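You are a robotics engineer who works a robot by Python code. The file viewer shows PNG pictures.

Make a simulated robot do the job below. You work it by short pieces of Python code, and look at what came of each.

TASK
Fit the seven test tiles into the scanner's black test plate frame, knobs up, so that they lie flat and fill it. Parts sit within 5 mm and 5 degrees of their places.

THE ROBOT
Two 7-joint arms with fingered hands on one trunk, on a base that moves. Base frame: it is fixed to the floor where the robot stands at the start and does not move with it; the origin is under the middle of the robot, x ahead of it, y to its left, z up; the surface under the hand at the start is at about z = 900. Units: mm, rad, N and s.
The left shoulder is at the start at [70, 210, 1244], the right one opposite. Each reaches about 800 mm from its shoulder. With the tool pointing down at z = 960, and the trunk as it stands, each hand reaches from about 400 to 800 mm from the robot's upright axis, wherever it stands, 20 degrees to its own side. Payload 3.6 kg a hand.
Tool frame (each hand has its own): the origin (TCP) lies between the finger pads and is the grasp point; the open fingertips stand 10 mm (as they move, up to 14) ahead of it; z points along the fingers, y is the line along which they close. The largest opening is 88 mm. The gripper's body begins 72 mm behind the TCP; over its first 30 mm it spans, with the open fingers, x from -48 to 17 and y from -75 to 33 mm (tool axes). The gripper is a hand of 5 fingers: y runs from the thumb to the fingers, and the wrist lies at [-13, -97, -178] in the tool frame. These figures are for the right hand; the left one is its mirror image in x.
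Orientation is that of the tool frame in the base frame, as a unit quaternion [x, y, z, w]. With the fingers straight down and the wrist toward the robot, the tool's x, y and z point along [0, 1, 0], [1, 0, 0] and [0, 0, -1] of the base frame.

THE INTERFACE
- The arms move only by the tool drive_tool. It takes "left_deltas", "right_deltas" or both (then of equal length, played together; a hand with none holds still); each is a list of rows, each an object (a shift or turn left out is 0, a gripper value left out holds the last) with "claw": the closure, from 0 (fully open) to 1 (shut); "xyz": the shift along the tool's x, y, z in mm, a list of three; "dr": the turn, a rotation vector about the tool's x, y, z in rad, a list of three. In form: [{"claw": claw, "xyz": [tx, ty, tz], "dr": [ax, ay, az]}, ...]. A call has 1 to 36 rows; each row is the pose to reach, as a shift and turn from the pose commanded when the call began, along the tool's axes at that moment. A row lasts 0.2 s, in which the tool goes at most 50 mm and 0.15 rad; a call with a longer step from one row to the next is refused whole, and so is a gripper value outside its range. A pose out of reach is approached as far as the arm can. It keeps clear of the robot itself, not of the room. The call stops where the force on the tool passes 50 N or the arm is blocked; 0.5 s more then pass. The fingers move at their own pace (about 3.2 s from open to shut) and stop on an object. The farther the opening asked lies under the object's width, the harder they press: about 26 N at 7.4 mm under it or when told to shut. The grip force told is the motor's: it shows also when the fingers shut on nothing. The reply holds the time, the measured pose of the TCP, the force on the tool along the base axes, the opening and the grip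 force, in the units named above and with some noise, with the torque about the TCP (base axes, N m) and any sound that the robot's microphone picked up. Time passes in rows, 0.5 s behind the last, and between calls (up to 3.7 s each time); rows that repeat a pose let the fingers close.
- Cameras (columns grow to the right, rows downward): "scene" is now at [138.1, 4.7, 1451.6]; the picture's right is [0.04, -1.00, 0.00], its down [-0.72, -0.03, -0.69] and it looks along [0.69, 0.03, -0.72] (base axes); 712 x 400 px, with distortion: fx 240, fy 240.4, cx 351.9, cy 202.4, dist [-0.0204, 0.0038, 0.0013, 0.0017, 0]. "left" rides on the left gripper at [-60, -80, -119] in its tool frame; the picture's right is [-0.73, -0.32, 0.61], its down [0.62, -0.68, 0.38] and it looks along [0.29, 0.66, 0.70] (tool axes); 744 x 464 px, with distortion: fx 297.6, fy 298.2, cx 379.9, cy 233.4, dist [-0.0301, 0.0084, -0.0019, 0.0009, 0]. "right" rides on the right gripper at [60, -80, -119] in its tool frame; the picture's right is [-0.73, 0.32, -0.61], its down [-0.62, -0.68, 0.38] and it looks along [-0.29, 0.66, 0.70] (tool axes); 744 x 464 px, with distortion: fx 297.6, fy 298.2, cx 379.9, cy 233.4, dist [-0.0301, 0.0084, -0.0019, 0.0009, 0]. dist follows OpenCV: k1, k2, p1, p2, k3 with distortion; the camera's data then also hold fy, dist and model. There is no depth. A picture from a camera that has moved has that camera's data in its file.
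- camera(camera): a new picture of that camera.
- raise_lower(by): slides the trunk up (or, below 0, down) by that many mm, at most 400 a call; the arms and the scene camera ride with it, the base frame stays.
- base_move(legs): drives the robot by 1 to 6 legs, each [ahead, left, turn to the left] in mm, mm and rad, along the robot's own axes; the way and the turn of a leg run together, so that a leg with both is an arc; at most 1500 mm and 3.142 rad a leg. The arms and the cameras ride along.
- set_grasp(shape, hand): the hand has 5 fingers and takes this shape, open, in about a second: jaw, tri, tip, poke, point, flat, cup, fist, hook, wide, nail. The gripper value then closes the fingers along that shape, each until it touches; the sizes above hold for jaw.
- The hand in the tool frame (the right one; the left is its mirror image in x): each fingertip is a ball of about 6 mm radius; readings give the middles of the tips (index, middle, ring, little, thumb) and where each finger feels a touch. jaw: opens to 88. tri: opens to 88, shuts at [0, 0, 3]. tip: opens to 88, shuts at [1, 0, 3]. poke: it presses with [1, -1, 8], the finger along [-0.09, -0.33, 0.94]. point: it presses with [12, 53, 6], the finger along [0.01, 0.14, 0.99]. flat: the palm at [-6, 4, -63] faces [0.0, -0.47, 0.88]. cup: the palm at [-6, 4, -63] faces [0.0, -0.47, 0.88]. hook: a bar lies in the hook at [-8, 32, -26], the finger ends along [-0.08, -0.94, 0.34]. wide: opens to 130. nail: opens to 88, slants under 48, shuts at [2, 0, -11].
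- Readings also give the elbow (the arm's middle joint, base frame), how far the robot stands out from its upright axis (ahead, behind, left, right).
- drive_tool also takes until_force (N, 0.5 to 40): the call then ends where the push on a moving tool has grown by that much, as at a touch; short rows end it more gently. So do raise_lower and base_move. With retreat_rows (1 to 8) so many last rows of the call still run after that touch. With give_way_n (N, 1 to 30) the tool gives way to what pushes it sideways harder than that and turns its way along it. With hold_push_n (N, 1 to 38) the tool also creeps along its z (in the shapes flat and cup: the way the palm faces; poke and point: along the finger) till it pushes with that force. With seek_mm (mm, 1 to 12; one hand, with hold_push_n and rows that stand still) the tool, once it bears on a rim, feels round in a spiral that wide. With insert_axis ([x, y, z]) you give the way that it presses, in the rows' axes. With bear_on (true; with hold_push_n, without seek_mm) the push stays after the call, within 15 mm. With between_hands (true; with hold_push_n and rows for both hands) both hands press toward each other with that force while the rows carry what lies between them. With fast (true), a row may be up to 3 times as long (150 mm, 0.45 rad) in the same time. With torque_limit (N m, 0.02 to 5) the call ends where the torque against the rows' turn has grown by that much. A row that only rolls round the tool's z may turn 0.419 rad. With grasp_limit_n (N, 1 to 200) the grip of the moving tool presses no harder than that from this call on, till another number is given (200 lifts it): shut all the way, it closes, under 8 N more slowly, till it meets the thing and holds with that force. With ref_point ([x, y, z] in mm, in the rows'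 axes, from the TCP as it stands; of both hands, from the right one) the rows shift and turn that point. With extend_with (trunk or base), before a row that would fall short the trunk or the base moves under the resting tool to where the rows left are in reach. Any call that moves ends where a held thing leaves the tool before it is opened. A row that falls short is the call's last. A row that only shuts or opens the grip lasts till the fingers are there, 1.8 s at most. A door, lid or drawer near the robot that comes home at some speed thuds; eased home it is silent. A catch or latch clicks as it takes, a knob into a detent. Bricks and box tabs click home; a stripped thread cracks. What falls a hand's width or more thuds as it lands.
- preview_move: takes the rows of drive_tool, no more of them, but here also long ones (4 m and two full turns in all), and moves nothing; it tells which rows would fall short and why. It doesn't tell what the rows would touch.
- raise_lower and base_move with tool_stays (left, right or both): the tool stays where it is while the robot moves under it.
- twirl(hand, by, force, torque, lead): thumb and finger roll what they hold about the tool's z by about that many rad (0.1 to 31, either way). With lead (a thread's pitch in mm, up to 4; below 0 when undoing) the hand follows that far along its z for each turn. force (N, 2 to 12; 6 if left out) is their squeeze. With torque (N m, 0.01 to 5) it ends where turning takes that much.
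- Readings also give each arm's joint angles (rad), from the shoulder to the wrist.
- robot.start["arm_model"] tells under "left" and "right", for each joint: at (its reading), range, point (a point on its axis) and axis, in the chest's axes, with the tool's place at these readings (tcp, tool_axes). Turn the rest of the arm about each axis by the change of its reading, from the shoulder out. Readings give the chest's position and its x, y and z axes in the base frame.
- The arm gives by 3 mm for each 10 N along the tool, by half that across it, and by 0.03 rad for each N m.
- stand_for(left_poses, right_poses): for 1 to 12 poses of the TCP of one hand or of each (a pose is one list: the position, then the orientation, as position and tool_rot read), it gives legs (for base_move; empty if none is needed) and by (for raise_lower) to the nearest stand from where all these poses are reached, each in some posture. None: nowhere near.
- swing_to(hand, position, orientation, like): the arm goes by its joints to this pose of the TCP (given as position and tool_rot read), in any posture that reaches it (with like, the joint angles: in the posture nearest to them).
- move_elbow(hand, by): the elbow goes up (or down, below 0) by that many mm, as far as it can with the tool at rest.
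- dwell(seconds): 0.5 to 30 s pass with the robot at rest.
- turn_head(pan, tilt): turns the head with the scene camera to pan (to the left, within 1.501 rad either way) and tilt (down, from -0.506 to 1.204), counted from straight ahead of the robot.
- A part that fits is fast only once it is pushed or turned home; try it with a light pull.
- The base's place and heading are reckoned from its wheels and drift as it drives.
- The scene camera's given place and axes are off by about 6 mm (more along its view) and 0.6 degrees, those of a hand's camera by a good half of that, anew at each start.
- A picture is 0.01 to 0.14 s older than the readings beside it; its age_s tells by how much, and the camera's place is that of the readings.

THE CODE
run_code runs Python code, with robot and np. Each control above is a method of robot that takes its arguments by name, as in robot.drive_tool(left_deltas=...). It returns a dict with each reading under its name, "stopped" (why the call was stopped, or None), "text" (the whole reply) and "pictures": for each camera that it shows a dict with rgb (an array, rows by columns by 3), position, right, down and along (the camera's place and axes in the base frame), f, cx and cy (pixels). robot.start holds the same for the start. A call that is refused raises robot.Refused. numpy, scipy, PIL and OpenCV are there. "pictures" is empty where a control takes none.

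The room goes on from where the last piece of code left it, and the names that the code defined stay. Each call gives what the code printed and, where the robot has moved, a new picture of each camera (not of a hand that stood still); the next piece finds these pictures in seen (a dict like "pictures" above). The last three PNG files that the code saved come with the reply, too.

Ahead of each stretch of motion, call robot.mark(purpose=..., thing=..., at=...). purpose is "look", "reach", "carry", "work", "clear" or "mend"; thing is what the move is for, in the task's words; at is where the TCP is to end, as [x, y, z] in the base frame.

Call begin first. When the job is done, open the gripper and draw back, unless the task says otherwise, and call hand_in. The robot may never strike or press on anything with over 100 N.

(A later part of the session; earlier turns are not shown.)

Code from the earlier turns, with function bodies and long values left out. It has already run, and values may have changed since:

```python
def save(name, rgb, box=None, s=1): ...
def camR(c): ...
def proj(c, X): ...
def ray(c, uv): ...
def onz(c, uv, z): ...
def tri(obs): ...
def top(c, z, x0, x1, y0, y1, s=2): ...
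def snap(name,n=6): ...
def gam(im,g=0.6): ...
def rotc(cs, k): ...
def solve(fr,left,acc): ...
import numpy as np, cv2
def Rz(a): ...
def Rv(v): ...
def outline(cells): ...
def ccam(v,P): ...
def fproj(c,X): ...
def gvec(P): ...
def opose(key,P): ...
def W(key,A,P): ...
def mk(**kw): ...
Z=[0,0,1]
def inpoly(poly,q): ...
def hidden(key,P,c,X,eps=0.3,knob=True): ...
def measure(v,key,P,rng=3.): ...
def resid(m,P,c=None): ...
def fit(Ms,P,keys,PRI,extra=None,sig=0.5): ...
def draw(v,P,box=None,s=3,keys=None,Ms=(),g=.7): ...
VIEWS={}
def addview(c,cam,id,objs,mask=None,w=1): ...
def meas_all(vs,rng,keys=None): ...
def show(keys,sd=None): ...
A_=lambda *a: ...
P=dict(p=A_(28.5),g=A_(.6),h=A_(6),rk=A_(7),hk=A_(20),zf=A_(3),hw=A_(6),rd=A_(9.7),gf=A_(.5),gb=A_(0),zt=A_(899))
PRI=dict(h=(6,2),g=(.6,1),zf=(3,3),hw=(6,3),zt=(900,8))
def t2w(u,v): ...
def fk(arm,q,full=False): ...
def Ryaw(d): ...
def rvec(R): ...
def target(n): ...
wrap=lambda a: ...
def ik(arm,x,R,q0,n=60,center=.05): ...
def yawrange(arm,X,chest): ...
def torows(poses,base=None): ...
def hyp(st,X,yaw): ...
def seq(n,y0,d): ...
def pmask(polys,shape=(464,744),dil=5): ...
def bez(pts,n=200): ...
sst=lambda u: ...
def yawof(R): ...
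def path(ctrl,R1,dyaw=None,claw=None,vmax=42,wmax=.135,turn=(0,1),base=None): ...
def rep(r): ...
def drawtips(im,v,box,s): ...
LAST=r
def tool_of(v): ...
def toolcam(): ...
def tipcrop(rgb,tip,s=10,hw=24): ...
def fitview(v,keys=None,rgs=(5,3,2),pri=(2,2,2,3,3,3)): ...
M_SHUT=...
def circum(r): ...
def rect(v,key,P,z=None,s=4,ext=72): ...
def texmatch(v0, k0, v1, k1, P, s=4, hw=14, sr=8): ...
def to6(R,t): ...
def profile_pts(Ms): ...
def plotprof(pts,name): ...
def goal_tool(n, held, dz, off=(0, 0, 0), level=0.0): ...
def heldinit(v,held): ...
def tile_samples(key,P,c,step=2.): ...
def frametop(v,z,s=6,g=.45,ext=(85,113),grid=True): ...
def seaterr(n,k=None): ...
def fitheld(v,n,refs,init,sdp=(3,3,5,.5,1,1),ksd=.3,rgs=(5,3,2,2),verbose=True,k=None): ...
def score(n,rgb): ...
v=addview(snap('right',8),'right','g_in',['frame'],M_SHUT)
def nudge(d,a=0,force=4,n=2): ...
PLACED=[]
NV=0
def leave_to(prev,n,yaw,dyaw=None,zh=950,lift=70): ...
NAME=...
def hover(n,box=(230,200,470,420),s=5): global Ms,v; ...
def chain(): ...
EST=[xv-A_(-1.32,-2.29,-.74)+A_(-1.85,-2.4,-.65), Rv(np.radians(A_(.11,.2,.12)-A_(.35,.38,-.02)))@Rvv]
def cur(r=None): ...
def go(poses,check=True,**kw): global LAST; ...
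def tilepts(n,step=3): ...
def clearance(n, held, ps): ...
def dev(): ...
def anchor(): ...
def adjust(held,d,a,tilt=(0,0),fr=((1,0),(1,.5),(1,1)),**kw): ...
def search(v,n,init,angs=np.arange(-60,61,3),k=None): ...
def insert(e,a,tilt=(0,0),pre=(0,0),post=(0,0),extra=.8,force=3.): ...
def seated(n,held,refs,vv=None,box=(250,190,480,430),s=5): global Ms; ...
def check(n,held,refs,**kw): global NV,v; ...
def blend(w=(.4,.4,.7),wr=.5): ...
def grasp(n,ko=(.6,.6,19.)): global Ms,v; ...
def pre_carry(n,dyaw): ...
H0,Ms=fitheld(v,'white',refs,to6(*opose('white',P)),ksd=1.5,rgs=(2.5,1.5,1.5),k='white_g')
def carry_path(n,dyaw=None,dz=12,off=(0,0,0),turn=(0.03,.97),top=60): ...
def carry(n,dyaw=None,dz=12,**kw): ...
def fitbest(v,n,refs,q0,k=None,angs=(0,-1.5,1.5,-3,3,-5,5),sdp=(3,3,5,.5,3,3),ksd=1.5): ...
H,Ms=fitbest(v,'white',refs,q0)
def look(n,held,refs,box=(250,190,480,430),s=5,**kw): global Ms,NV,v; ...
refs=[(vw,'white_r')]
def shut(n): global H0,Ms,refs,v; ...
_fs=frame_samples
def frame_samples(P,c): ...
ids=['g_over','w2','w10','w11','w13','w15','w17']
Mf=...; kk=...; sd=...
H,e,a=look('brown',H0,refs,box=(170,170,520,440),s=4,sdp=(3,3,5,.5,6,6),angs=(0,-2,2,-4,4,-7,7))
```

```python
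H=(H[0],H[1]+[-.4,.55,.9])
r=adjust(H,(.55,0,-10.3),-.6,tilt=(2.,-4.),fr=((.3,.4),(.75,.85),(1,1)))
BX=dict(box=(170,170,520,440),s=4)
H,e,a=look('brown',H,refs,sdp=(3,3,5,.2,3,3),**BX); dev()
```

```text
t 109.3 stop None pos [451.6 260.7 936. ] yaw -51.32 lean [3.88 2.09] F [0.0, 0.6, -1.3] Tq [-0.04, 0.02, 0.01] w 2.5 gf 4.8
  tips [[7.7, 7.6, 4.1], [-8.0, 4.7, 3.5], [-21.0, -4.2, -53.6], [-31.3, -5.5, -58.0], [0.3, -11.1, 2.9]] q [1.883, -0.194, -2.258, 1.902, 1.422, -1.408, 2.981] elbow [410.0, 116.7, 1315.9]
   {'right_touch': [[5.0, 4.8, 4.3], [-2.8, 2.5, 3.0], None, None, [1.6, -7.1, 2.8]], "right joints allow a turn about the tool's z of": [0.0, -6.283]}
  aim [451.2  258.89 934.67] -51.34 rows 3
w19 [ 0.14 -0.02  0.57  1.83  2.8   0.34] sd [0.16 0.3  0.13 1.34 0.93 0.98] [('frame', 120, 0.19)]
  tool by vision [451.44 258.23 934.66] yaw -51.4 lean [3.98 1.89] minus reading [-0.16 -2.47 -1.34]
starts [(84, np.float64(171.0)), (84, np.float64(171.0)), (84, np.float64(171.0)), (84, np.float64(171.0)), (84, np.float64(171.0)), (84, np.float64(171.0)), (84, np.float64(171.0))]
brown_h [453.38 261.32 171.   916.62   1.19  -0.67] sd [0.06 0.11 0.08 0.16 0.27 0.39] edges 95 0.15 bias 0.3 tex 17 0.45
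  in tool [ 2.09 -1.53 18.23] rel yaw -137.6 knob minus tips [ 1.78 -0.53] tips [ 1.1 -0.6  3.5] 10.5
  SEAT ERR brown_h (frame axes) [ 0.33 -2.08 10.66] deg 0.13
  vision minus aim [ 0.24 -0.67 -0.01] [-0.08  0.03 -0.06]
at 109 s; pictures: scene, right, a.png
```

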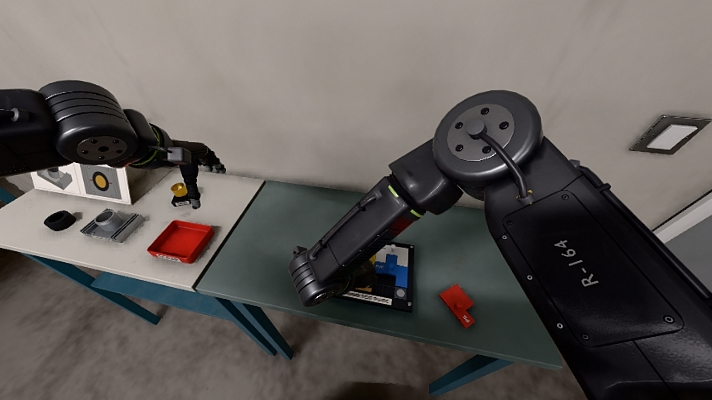

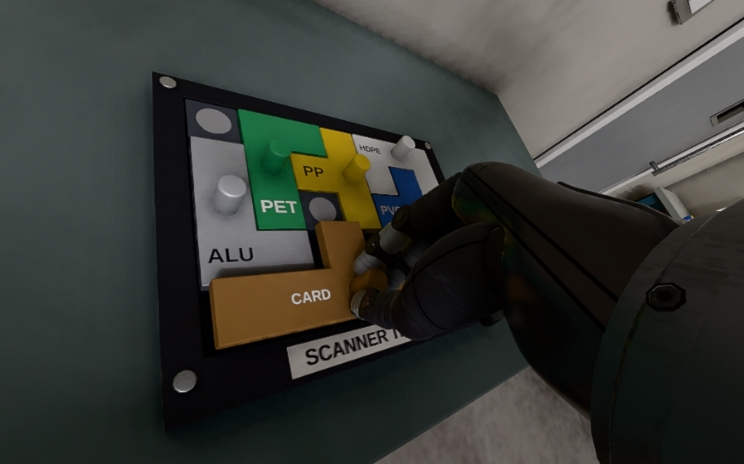

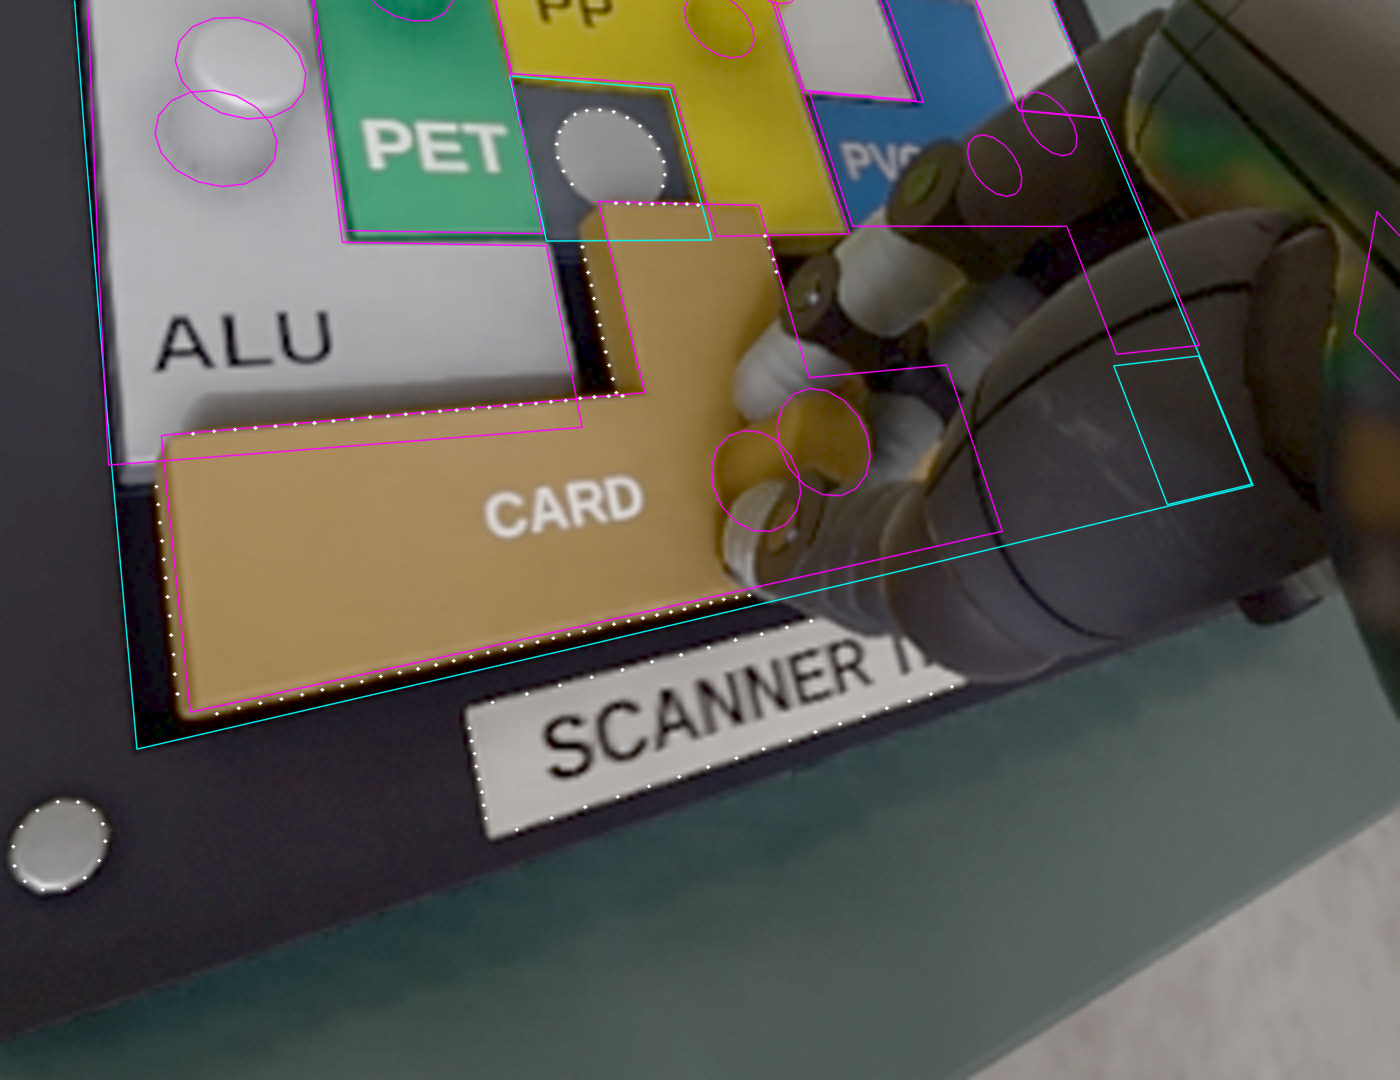

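```python
vw=v; P['brown_r']=P['brown_h'].copy()
r=insert(A_(.3,-1.9,10.6),.13,tilt=(.3,0),pre=(.25,-2.),post=(0,.9),extra=.6)
e,a=check('brown',H,[(vw,'brown_r')],**BX)
```

```text
t 111.8 stop stopped in row 9 (right hand): the force on the tool changed by as much as was asked; the commanded pose now lies on the row's line, as far along as the tool got pos [451.6 262.4 926.5] yaw -51.32 lean [3.88 2.09] F [-1.3, -0.9, 0.5] Tq [0.01, -0.05, 0.01] w 3.5 gf 5.0
  tips [[7.7, 6.7, 3.4], [-8.0, 4.7, 3.5], [-21.0, -4.2, -53.6], [-31.3, -5.5, -58.0], [0.3, -12.2, 3.1]] q [1.857, -0.208, -2.271, 1.88, 1.407, -1.405, 2.986] elbow [411.2, 121.8, 1308.6]
   {'right_touch': [[6.4, 4.2, 3.3], [-3.9, 2.0, 2.5], None, None, [0.8, -7.0, 2.7]], "right joints allow a turn about the tool's z of": [0.0, -6.283], 'stopped in row 9 (right hand)': "the force on the tool changed by as much as was asked; the commanded pose now lies on the row's line, as far along as the tool got"}
  aim [451.34 261.8  925.17] -51.46 rows 9
  went down 9.5 of 10.6
w20 [ 0.73 -0.49 -0.43  2.08  2.4  -1.74] sd [0.15 0.26 0.12 1.25 0.88 0.87] [('frame', 122, 0.19)]
  tool by vision [451.84 261.14 924.77] yaw -51.31 lean [4.06 2.04] minus reading [ 0.24 -1.26 -1.73]
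  vision minus aim [ 0.5  -0.66 -0.4 ] [ 0.36 -0.06  0.17]
from the hand:  SEAT ERR brown_in (frame axes) [0.28 0.92 0.78] deg 0.23
Traceback (most recent call last):
  File "code62", line 4, in <module>
    e,a=check('brown',H,[(vw,'brown_r')],**BX)
        ~~~~~^^^^^^^^^^^^^^^^^^^^^^^^^^^^^^^^^
  File "code40", line 9, in check
    return seated(n,held,refs,**kw)
  File "code39", line 6, in seated
    h,Ms=fitheld(vv,n,refs,q,sdp=(2,2,3,1.,1.,1.),ksd=5,rgs=(3,2,1.5),k=k); e,a=seaterr(n,k)
         ~~~~~~~^^^^^^^^^^^^^^^^^^^^^^^^^^^^^^^^^^^^^^^^^^^^^^^^^^^^^^^^^^
  File "code24", line 11, in fitheld
    Ms=meas_all([v],rg,[k]); m=Ms[0]
                               ~~^^^
IndexError: list index out of range
at 112 s; pictures: scene, right
```

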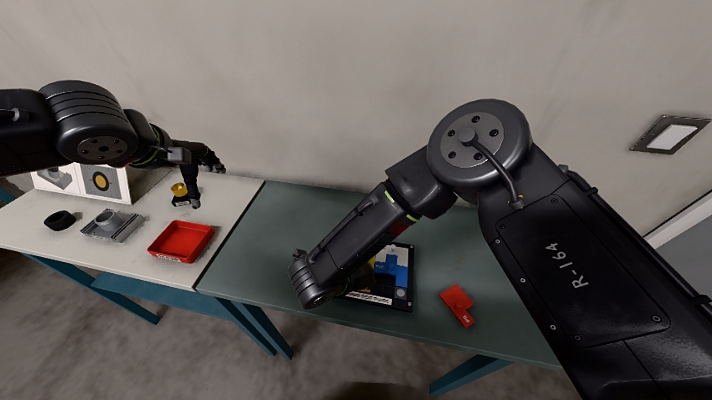

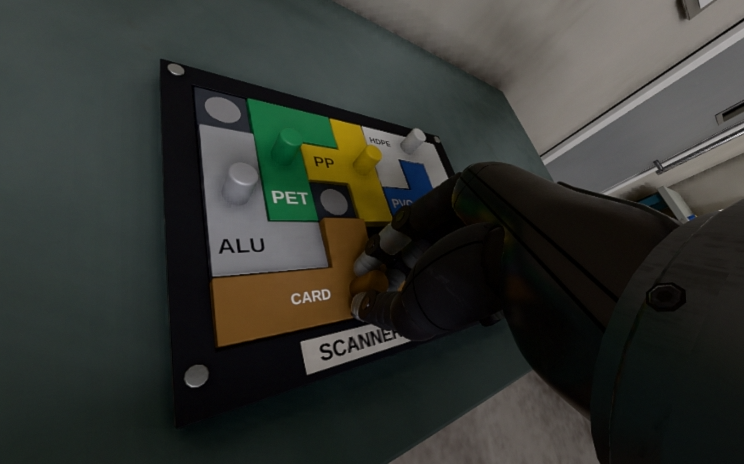

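```python
P['brown_in']=A_(*(target('brown')+[.2,.5,0])); P['brown_h']=P['brown_in'].copy()
save('a.png',draw(v,P,(170,170,520,440),4,g=.5)); save('b.png',frametop(v,8,s=6,ext=(100,118),g=.6))
```

```text
at 112 s; pictures: a.png, b.png
```

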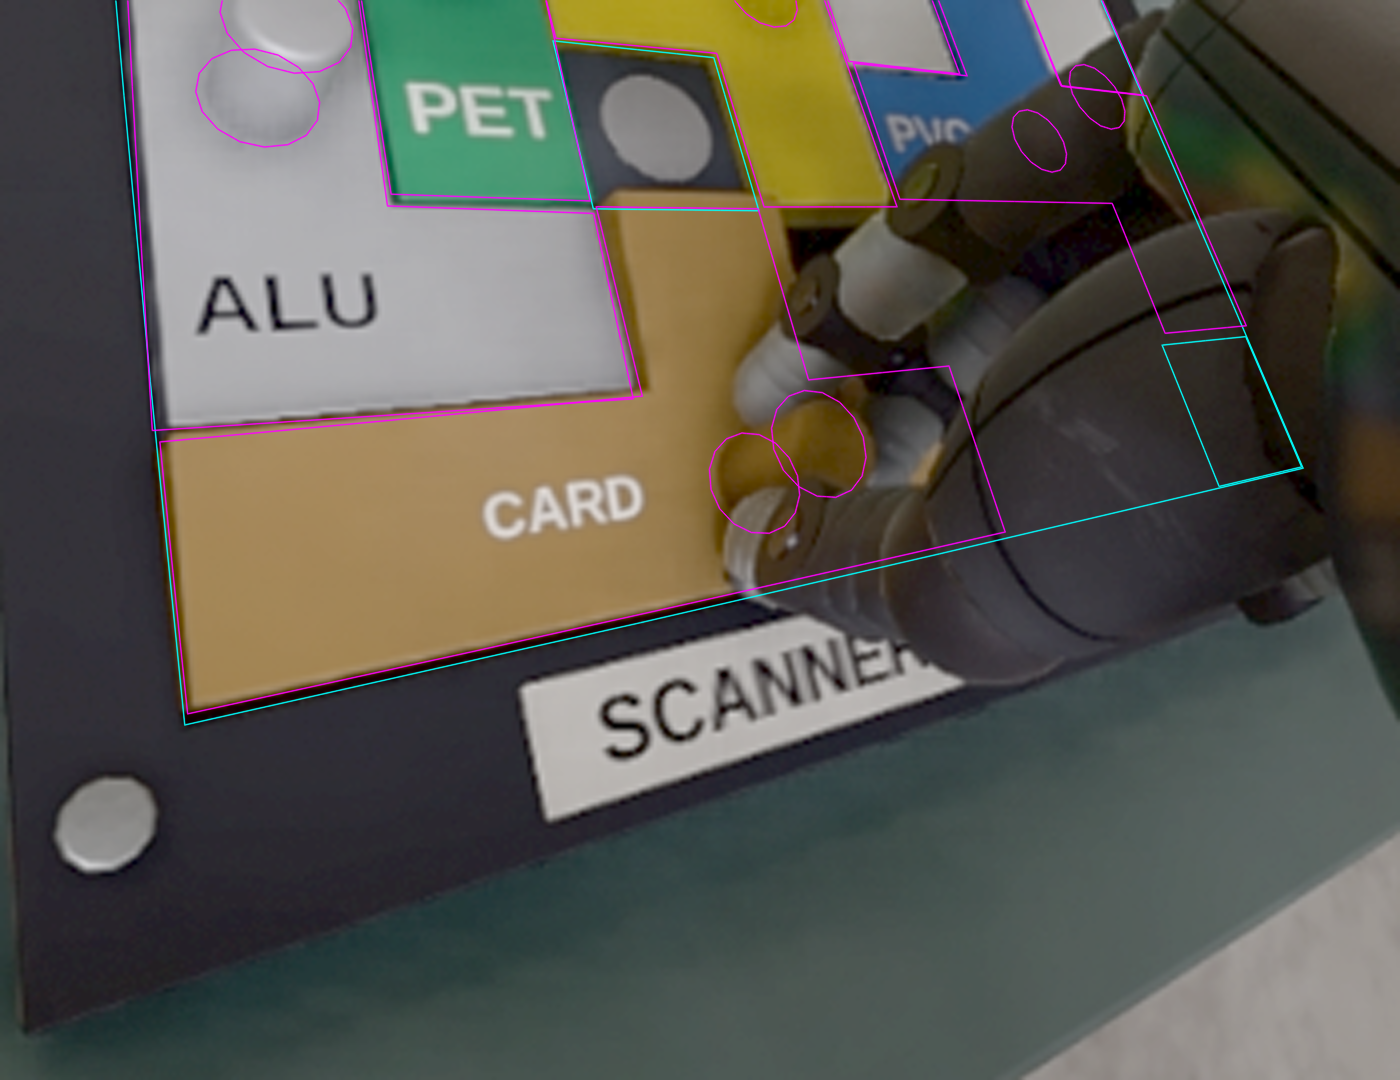

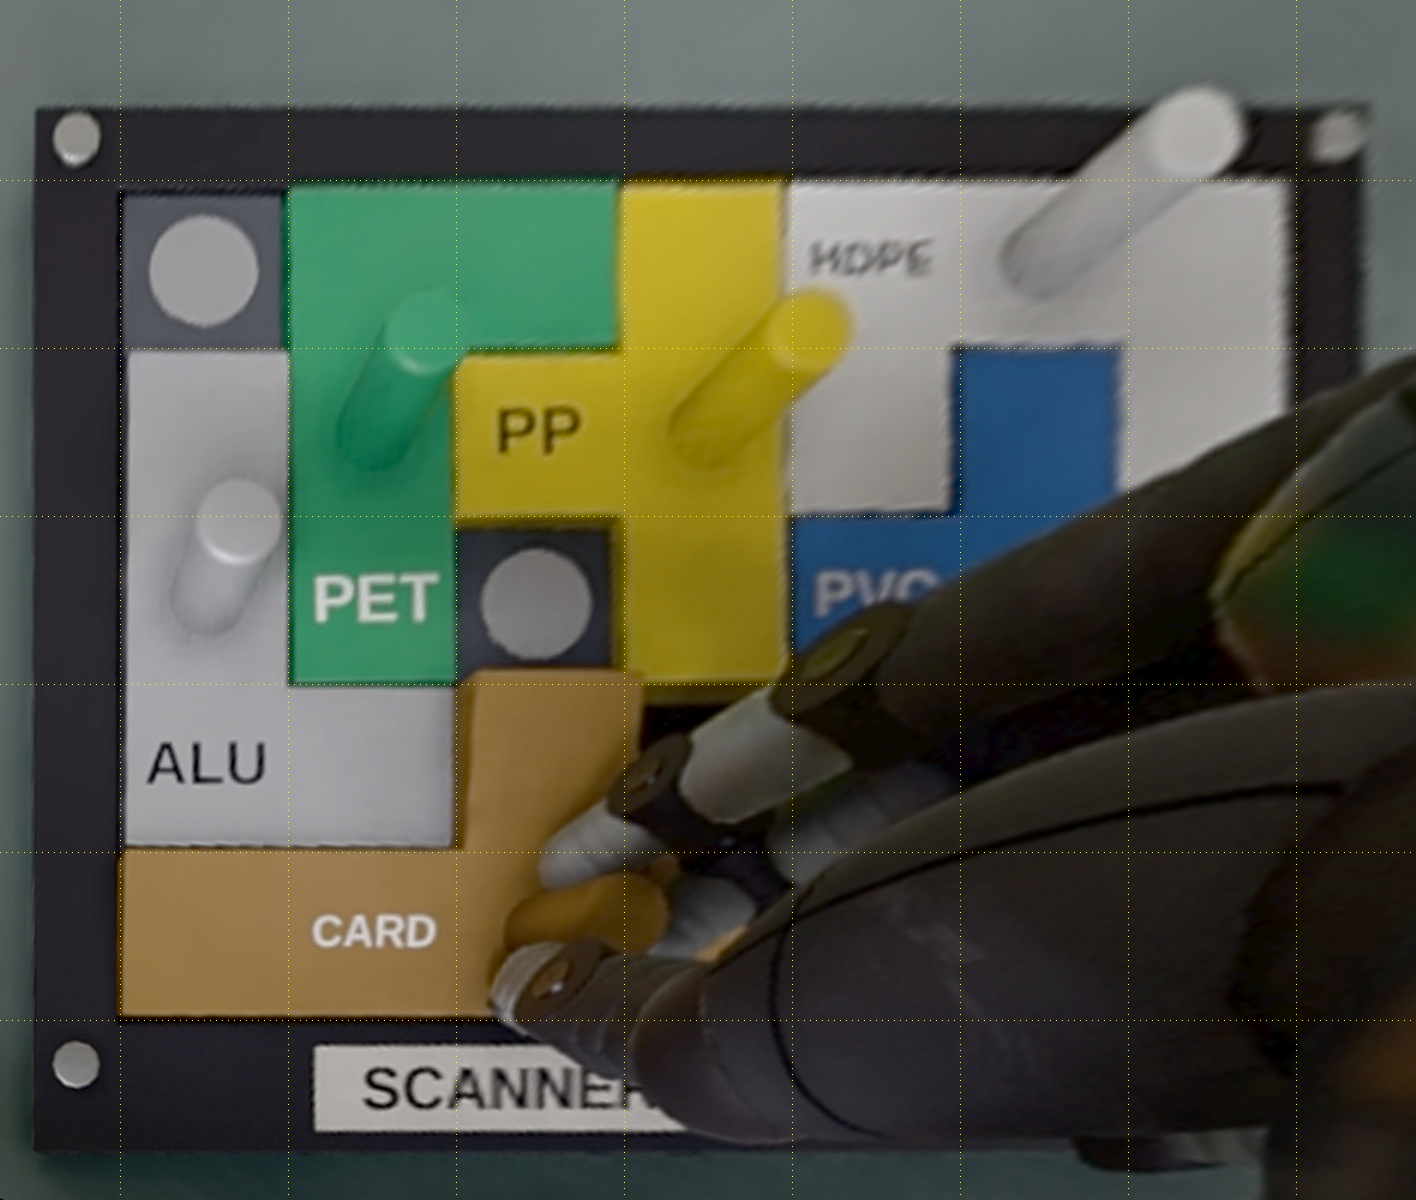

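```python
EST[0][2]=924.3
robot.mark(purpose='work',thing=NAME['brown'],at=list(cur()[0]+[-1.1,0,-.8]))
r=adjust(H,(-1.1,-.1,-.8),0,tilt=(0,2.5),fr=((0,.6),(1,1)),until_force=4)
def peek(n):
    global NV,v
    NV+=1
    v=addview(snap('right',8),'right','w%d'%NV,['frame']+[q+'_in' for q in PLACED]+([n+'_in'] if n else []),M_SHUT); v['r']=LAST
    fitview(v,['frame'],rgs=(6,3,2)); dev(); save('b.png',frametop(v,8,s=6,ext=(100,118),g=.6))
peek('brown'); save('a.png',draw(v,P,(170,170,520,440),4,g=.5))
```

```text
t 112.7 stop None pos [452.6 264.1 927.5] yaw -51.57 lean [1.53 1.87] F [-0.3, -0.1, 0.3] Tq [-0.02, -0.02, -0.03] w 3.5 gf 5.0
  tips [[7.7, 6.7, 3.4], [-8.0, 4.7, 3.5], [-21.0, -4.2, -53.6], [-31.3, -5.5, -58.0], [-0.6, -10.2, 3.6]] q [1.848, -0.194, -2.26, 1.855, 1.436, -1.4, 2.932] elbow [417.3, 117.3, 1306.5]
   {'right_touch': [[7.0, 3.8, 4.5], [-4.3, 2.4, 2.7], None, None, [1.1, -6.3, 2.9]], "right joints allow a turn about the tool's z of": [0.175, -6.283]}
  aim [451.03 261.88 923.57] -51.5 rows 2
w21 [ 0.01 -0.49 -0.13  1.28 -0.18  0.11] sd [0.15 0.26 0.12 1.27 0.89 0.87] [('frame', 122, 0.21)]
  tool by vision [452.22 261.71 924.07] yaw -51.62 lean [1.76 1.8 ] minus reading [-0.38 -2.39 -3.43]
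  vision minus aim [ 1.19 -0.17  0.5 ] [ 0.13 -0.24 -0.12]
at 113 s; pictures: scene, b.png, a.png
```

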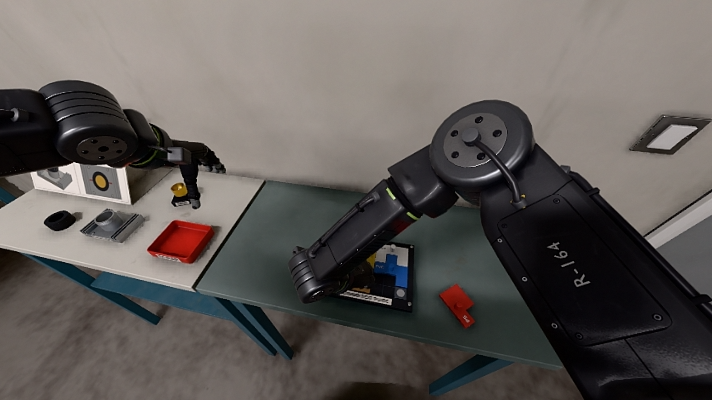

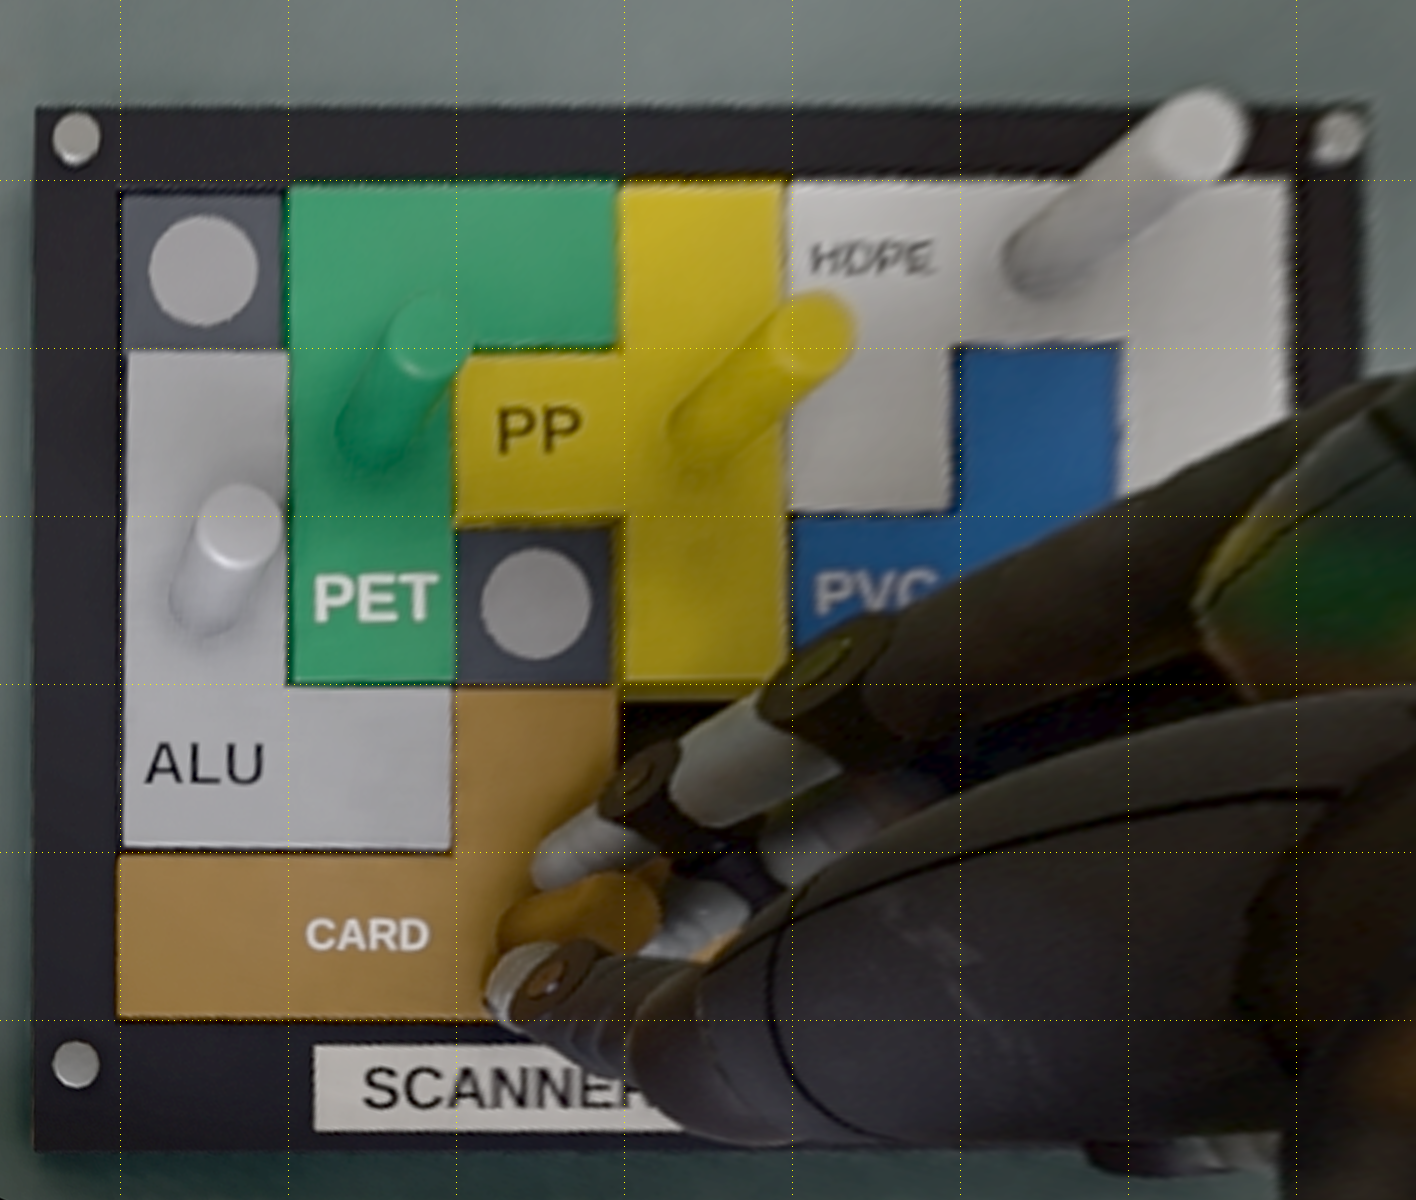

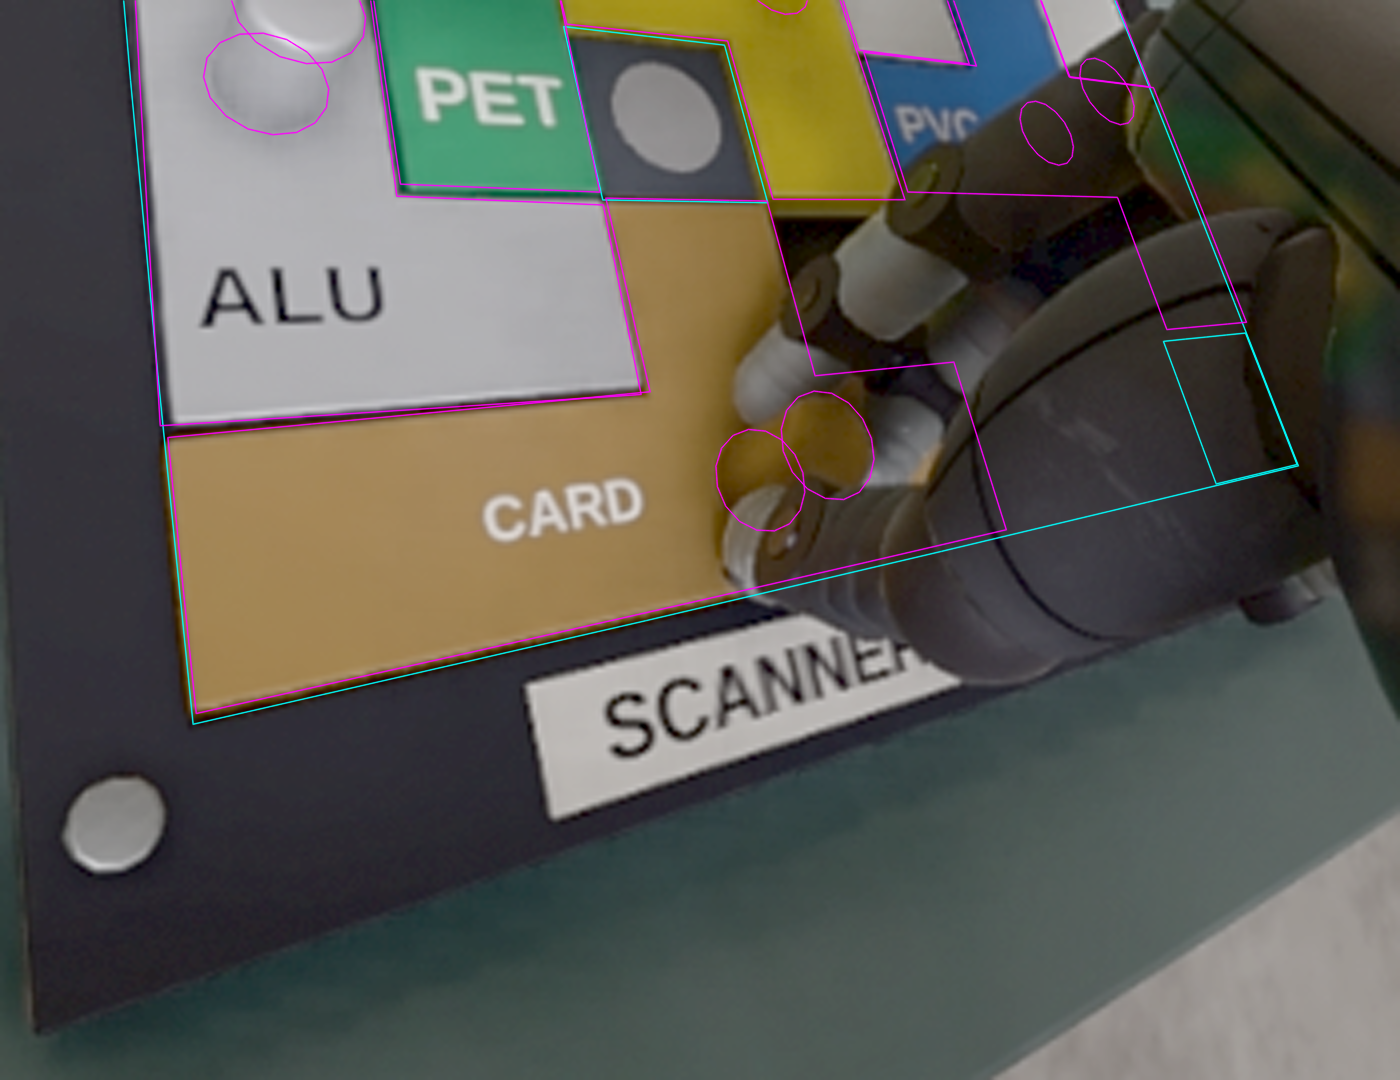

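```python
EST[0]=EST[0]+[.7,-.1,.4]
x0,R0=cur(); good={}
for y0 in(115,125,135,145):
    o=[]
    for tl in(0,6):
        a=P['red'][:2]; b=target('red')[:2]; d=-129.8
        ps=[(x0+[0,0,40],R0),(A_(*(a+x0[:2])/2,975),Ryaw((y0-51)/2)),(A_(*a,955),Ryaw(y0)),(A_(*a,918),Ryaw(y0)),(A_(*a,960),Ryaw(y0)),(A_(*(a+b)/2,975),Ryaw(y0+d/2)),(A_(*b,960),Ryaw(y0+d)),(A_(*b,923),Rv(np.radians([-tl,-tl,-4]))@Ryaw(y0+d))]
        o.append(robot.preview_move(right_deltas=torows(ps))['text'].split('\n')[0][:110])
    print(y0,o); good[y0]=all('every row' in t for t in o)
if good[135]:
    r=leave_to('brown','red',135,dyaw=135-yawof(cur()[1]))
    hover('red',box=(200,200,470,440),s=4); dev()
```

```text
115 ['every row is in reach', 'every row is in reach']
125 ['every row is in reach', 'every row is in reach']
135 ['right hand would fall short: row 3, 4, 5, 6 (row 3: joint 4 at its end (1 is at the shoulder); short by 110.0 ', 'right hand would fall short: row 3, 4, 5, 6 (row 3: joint 4 at its end (1 is at the shoulder); short by 110.0 ']
145 ['right hand would fall short: row 3, 4, 5, 6 (row 3: joint 4 at its end (1 is at the shoulder); short by 109.0 ', 'right hand would fall short: row 3, 4, 5, 6 (row 3: joint 4 at its end (1 is at the shoulder); short by 109.0 ']
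at 113 s; pictures: scene
```

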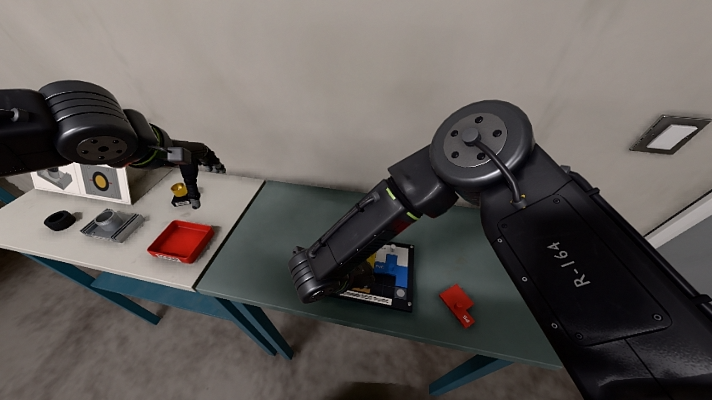

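```python
r=leave_to('brown','red',125,dyaw=125-yawof(cur()[1]))
hover('red',box=(200,200,470,440),s=4); dev()
```

```text
t 114.2 stop None pos [452.8 264.2 927.6] yaw -51.57 lean [1.53 1.87] F [-0.6, 0.5, 0.1] Tq [-0.02, -0.01, 0.01] w 25.9 gf 0.1
  tips [[8.0, 19.2, 2.0], [-7.3, 17.8, 2.7], [-21.1, -7.4, -48.1], [-30.8, -5.3, -53.1], [-0.2, -20.1, 2.0]] q [1.848, -0.194, -2.26, 1.857, 1.436, -1.398, 2.93] elbow [415.4, 115.7, 1306.8]
   {'left_mean force': [-0.03, 0.09, -0.03], 'right_mean force': [-0.18, -0.26, -0.13], "right joints allow a turn about the tool's z of": [0.175, -6.283]}
  aim [451.73 261.78 923.97] -51.5 rows 1
t 120.3 stop None pos [408.6  28.5 950.7] yaw 124.8 lean [0.18 0.18] F [-0.9, 0.6, -0.1] Tq [0.02, -0.02, 0.05] w 25.7 gf 0.1
  tips [[8.0, 18.3, 3.3], [-7.3, 17.8, 2.7], [-22.0, -5.1, -46.7], [-30.3, -7.4, -51.8], [-0.2, -20.1, 2.0]] q [1.717, 1.119, -2.135, 1.988, 2.168, -1.079, -1.641] elbow [279.2, -227.0, 1252.3]
   {"right joints allow a turn about the tool's z of": [1.571, -2.443]}
  aim [409.05  28.65 950.  ] 125.0 rows 27
red_hov [-0.92 -0.49  1.26 -2.45  0.72 -1.35] sd [0.4  0.43 0.25 2.29 2.13 1.02] [('red', 97, 0.15), ('frame', 9, 0.41)]
  tool by vision [408.82  28.08 949.23] yaw 124.88 lean [0.45 0.19] minus reading [ 0.22 -0.42 -1.47]
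red [409.1   28.67  30.54] change [ 0.05  0.02 -0.11]
  vision minus aim [-0.23 -0.57 -0.77] [ 0.19 -0.45 -0.12]
at 120 s; pictures: scene, right, a.png
```

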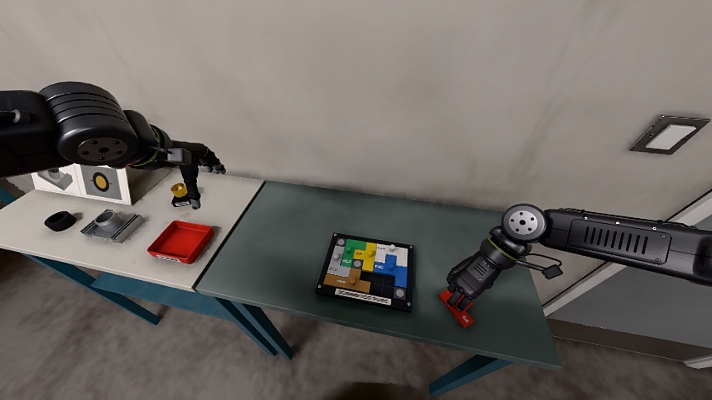

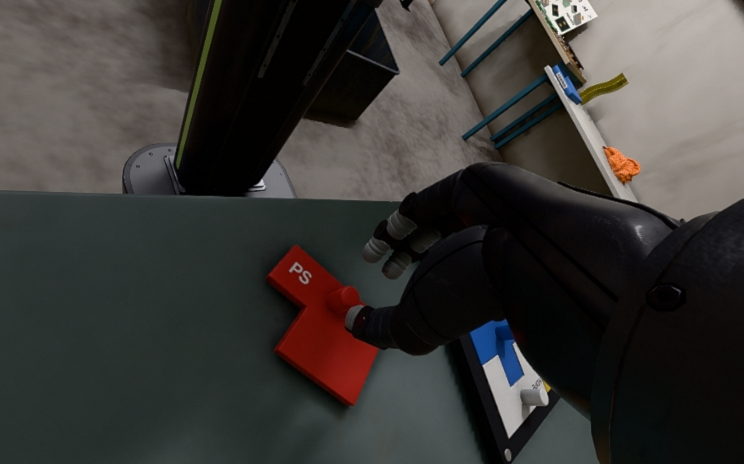

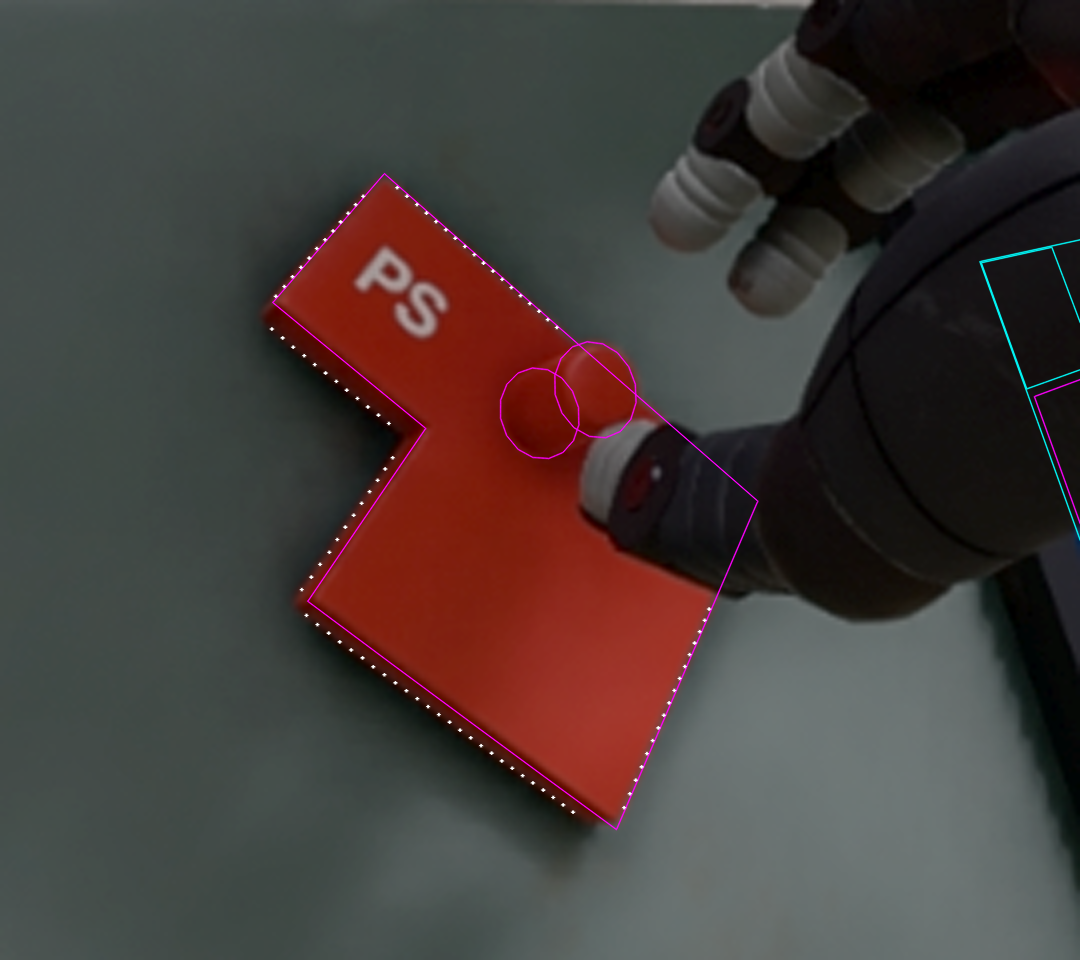

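```python
if pre_carry('red',-134):
    grasp('red',ko=(.7,.5,18.7))
```

```text
-134 22 every row is in reach
  vision minus aim [-0.23 -0.57 -0.77] [ 0.19 -0.45 -0.12]
t 122.2 stop None pos [409.7  30.  918.6] yaw 125.02 lean [-0.07  0.22] F [0.0, -0.5, 0.4] Tq [-0.02, 0.0, 0.0] w 22.2 gf 0.0
  tips [[7.8, 17.4, 4.0], [-8.1, 15.8, 2.7], [-22.0, -5.1, -46.7], [-30.3, -7.4, -51.8], [-0.3, -17.1, 2.4]] q [1.63, 1.08, -2.138, 1.937, 2.147, -1.021, -1.681] elbow [292.1, -223.1, 1241.0]
   {"right joints allow a turn about the tool's z of": [1.047, -2.443]}
  aim [409.96  28.66 918.13] 124.94 rows 6
red_down [ 0.2  -1.56  0.15 -1.24  0.82 -1.72] sd [0.34 0.35 0.19 2.15 2.13 0.99] [('red', 89, 0.14), ('frame', 5, 0.46)]
  tool by vision [409.19  29.61 917.61] yaw 124.83 lean [0.13 0.26] minus reading [-0.51 -0.39 -0.99]
  vision minus aim [-0.77  0.95 -0.52] [ 0.26 -0.13 -0.11]
knob base in tool [ 0.69 -0.76 18.17]
t 124.0 stop None pos [409.8  29.9 918.6] yaw 125.02 lean [0.04 0.25] F [1.0, 0.0, 0.1] Tq [0.03, -0.03, 0.0] w 5.7 gf 5.0
  tips [[8.4, 7.9, 3.8], [-8.6, 9.7, 2.6], [-20.9, -6.7, -51.7], [-29.8, -6.3, -55.4], [-0.2, -10.2, 2.7]] q [1.63, 1.08, -2.138, 1.937, 2.147, -1.021, -1.681] elbow [292.1, -223.1, 1241.0]
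   {'left_mean force': [0.11, -0.1, 0.03], 'right_mean force': [-0.1, 0.1, 0.09], 'right_touch': [[5.2, 4.7, 4.0], [-5.1, 5.7, 3.0], None, None, [0.1, -4.7, 1.9]], "right joints allow a turn about the tool's z of": [1.047, -2.443]}
  aim [409.96  28.66 918.13] 124.94 rows 2
starts [(83, np.float64(28.1)), (83, np.float64(28.1)), (83, np.float64(28.1)), (83, np.float64(28.1)), (83, np.float64(28.1)), (83, np.float64(28.1)), (83, np.float64(28.1))]
red_g [408.67  29.8   28.04 899.7   -0.79  -0.56] sd [0.03 0.11 0.11 0.15 0.32 0.15] edges 94 0.14 bias 0.13 tex 15 0.07
  in tool [ 0.4   0.41 17.9 ] rel yaw -96.79 knob minus tips [ 1.24 -0.53] tips [-0.9  1.2  3. ] 11.4
at 124 s; pictures: scene, right, a.png
```

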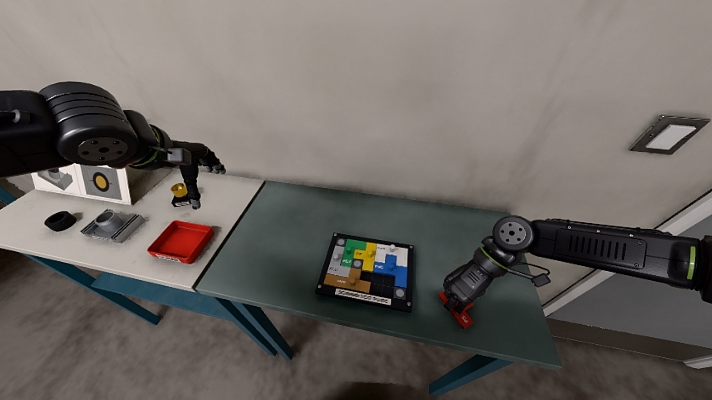

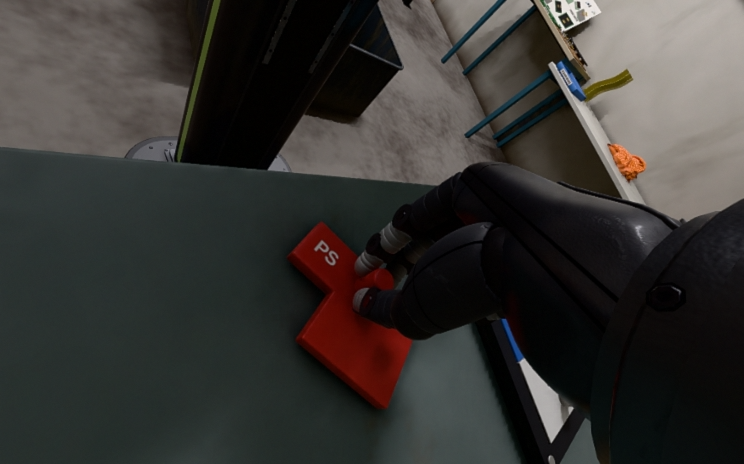

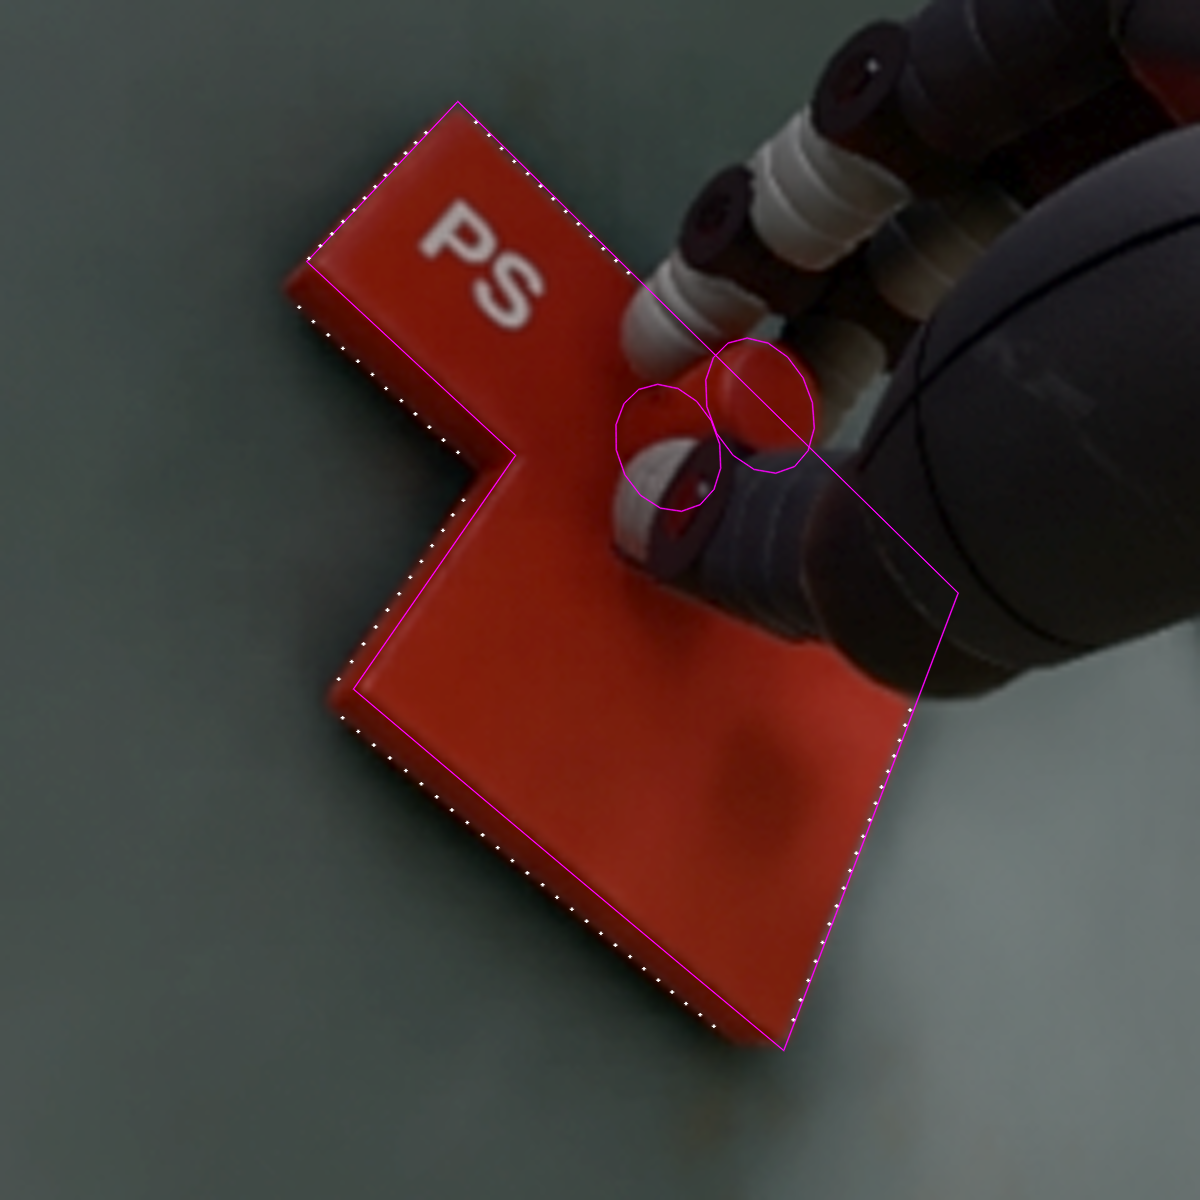

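```python
EST[0]=EST[0]+[0,.2,-.2]
r=carry('red',-127,dz=18,off=(0,.2,0),top=68,turn=(.02,.95))
H,e,a=look('red',H0,refs,box=(230,180,480,440),s=5,sdp=(3,3,5,.3,6,6),angs=(0,-2,2,-4,4,-7,7)); dev()
```

```text
goal [471.7 203.5 941.9] -2.3 clearance ((np.float64(8.9), 'blue'), np.float64(267.9)) rows 26
t 129.7 stop None pos [472.5 204.9 944.6] yaw -2.59 lean [-0.24 -0.08] F [-0.1, -0.1, 0.1] Tq [0.01, 0.0, 0.01] w 5.3 gf 5.4
  tips [[6.6, 6.8, 3.9], [-6.4, 9.1, 2.6], [-21.6, -4.8, -54.1], [-31.1, -4.6, -57.4], [0.3, -10.2, 3.5]] q [1.754, 0.346, -2.197, 2.22, 0.735, -1.325, 2.168] elbow [416.2, -44.2, 1282.0]
   {'right_touch': [[3.9, 5.3, 4.0], [-5.3, 4.7, 3.0], None, None, [-0.2, -6.9, 2.7]], "right joints allow a turn about the tool's z of": [1.571, -1.222]}
  aim [471.75 203.51 941.85] -2.34 rows 26
w22 [-0.46 -0.27  0.26  1.25 -0.78 -1.09] sd [0.29 0.15 0.1  0.67 1.55 0.64] [('frame', 166, 0.15)]
  tool by vision [471.87 203.99 942.73] yaw -2.49 lean [-0.3  -0.06] minus reading [-0.63 -0.91 -1.87]
starts [(67, np.float64(-102.4)), (67, np.float64(-102.4)), (67, np.float64(-102.4)), (67, np.float64(-102.4)), (67, np.float64(-102.4)), (67, np.float64(-102.4)), (67, np.float64(-102.4))]
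red_h [ 472.07  204.25 -102.32  924.76    0.63   -0.98] sd [0.09 0.07 0.14 0.15 0.23 0.32] edges 95 0.34 bias 0.13 tex 15 0.11
  in tool [ 0.29  0.28 17.97] rel yaw -99.83 knob minus tips [ 1.39 -0.1 ] tips [-1.3  0.1  3.3] 10.4
  SEAT ERR red_h (frame axes) [-0.16  0.54 18.81] deg -3.19
  vision minus aim [0.12 0.48 0.88] [-0.06  0.3  -0.15]
at 130 s; pictures: scene, right, a.png
```

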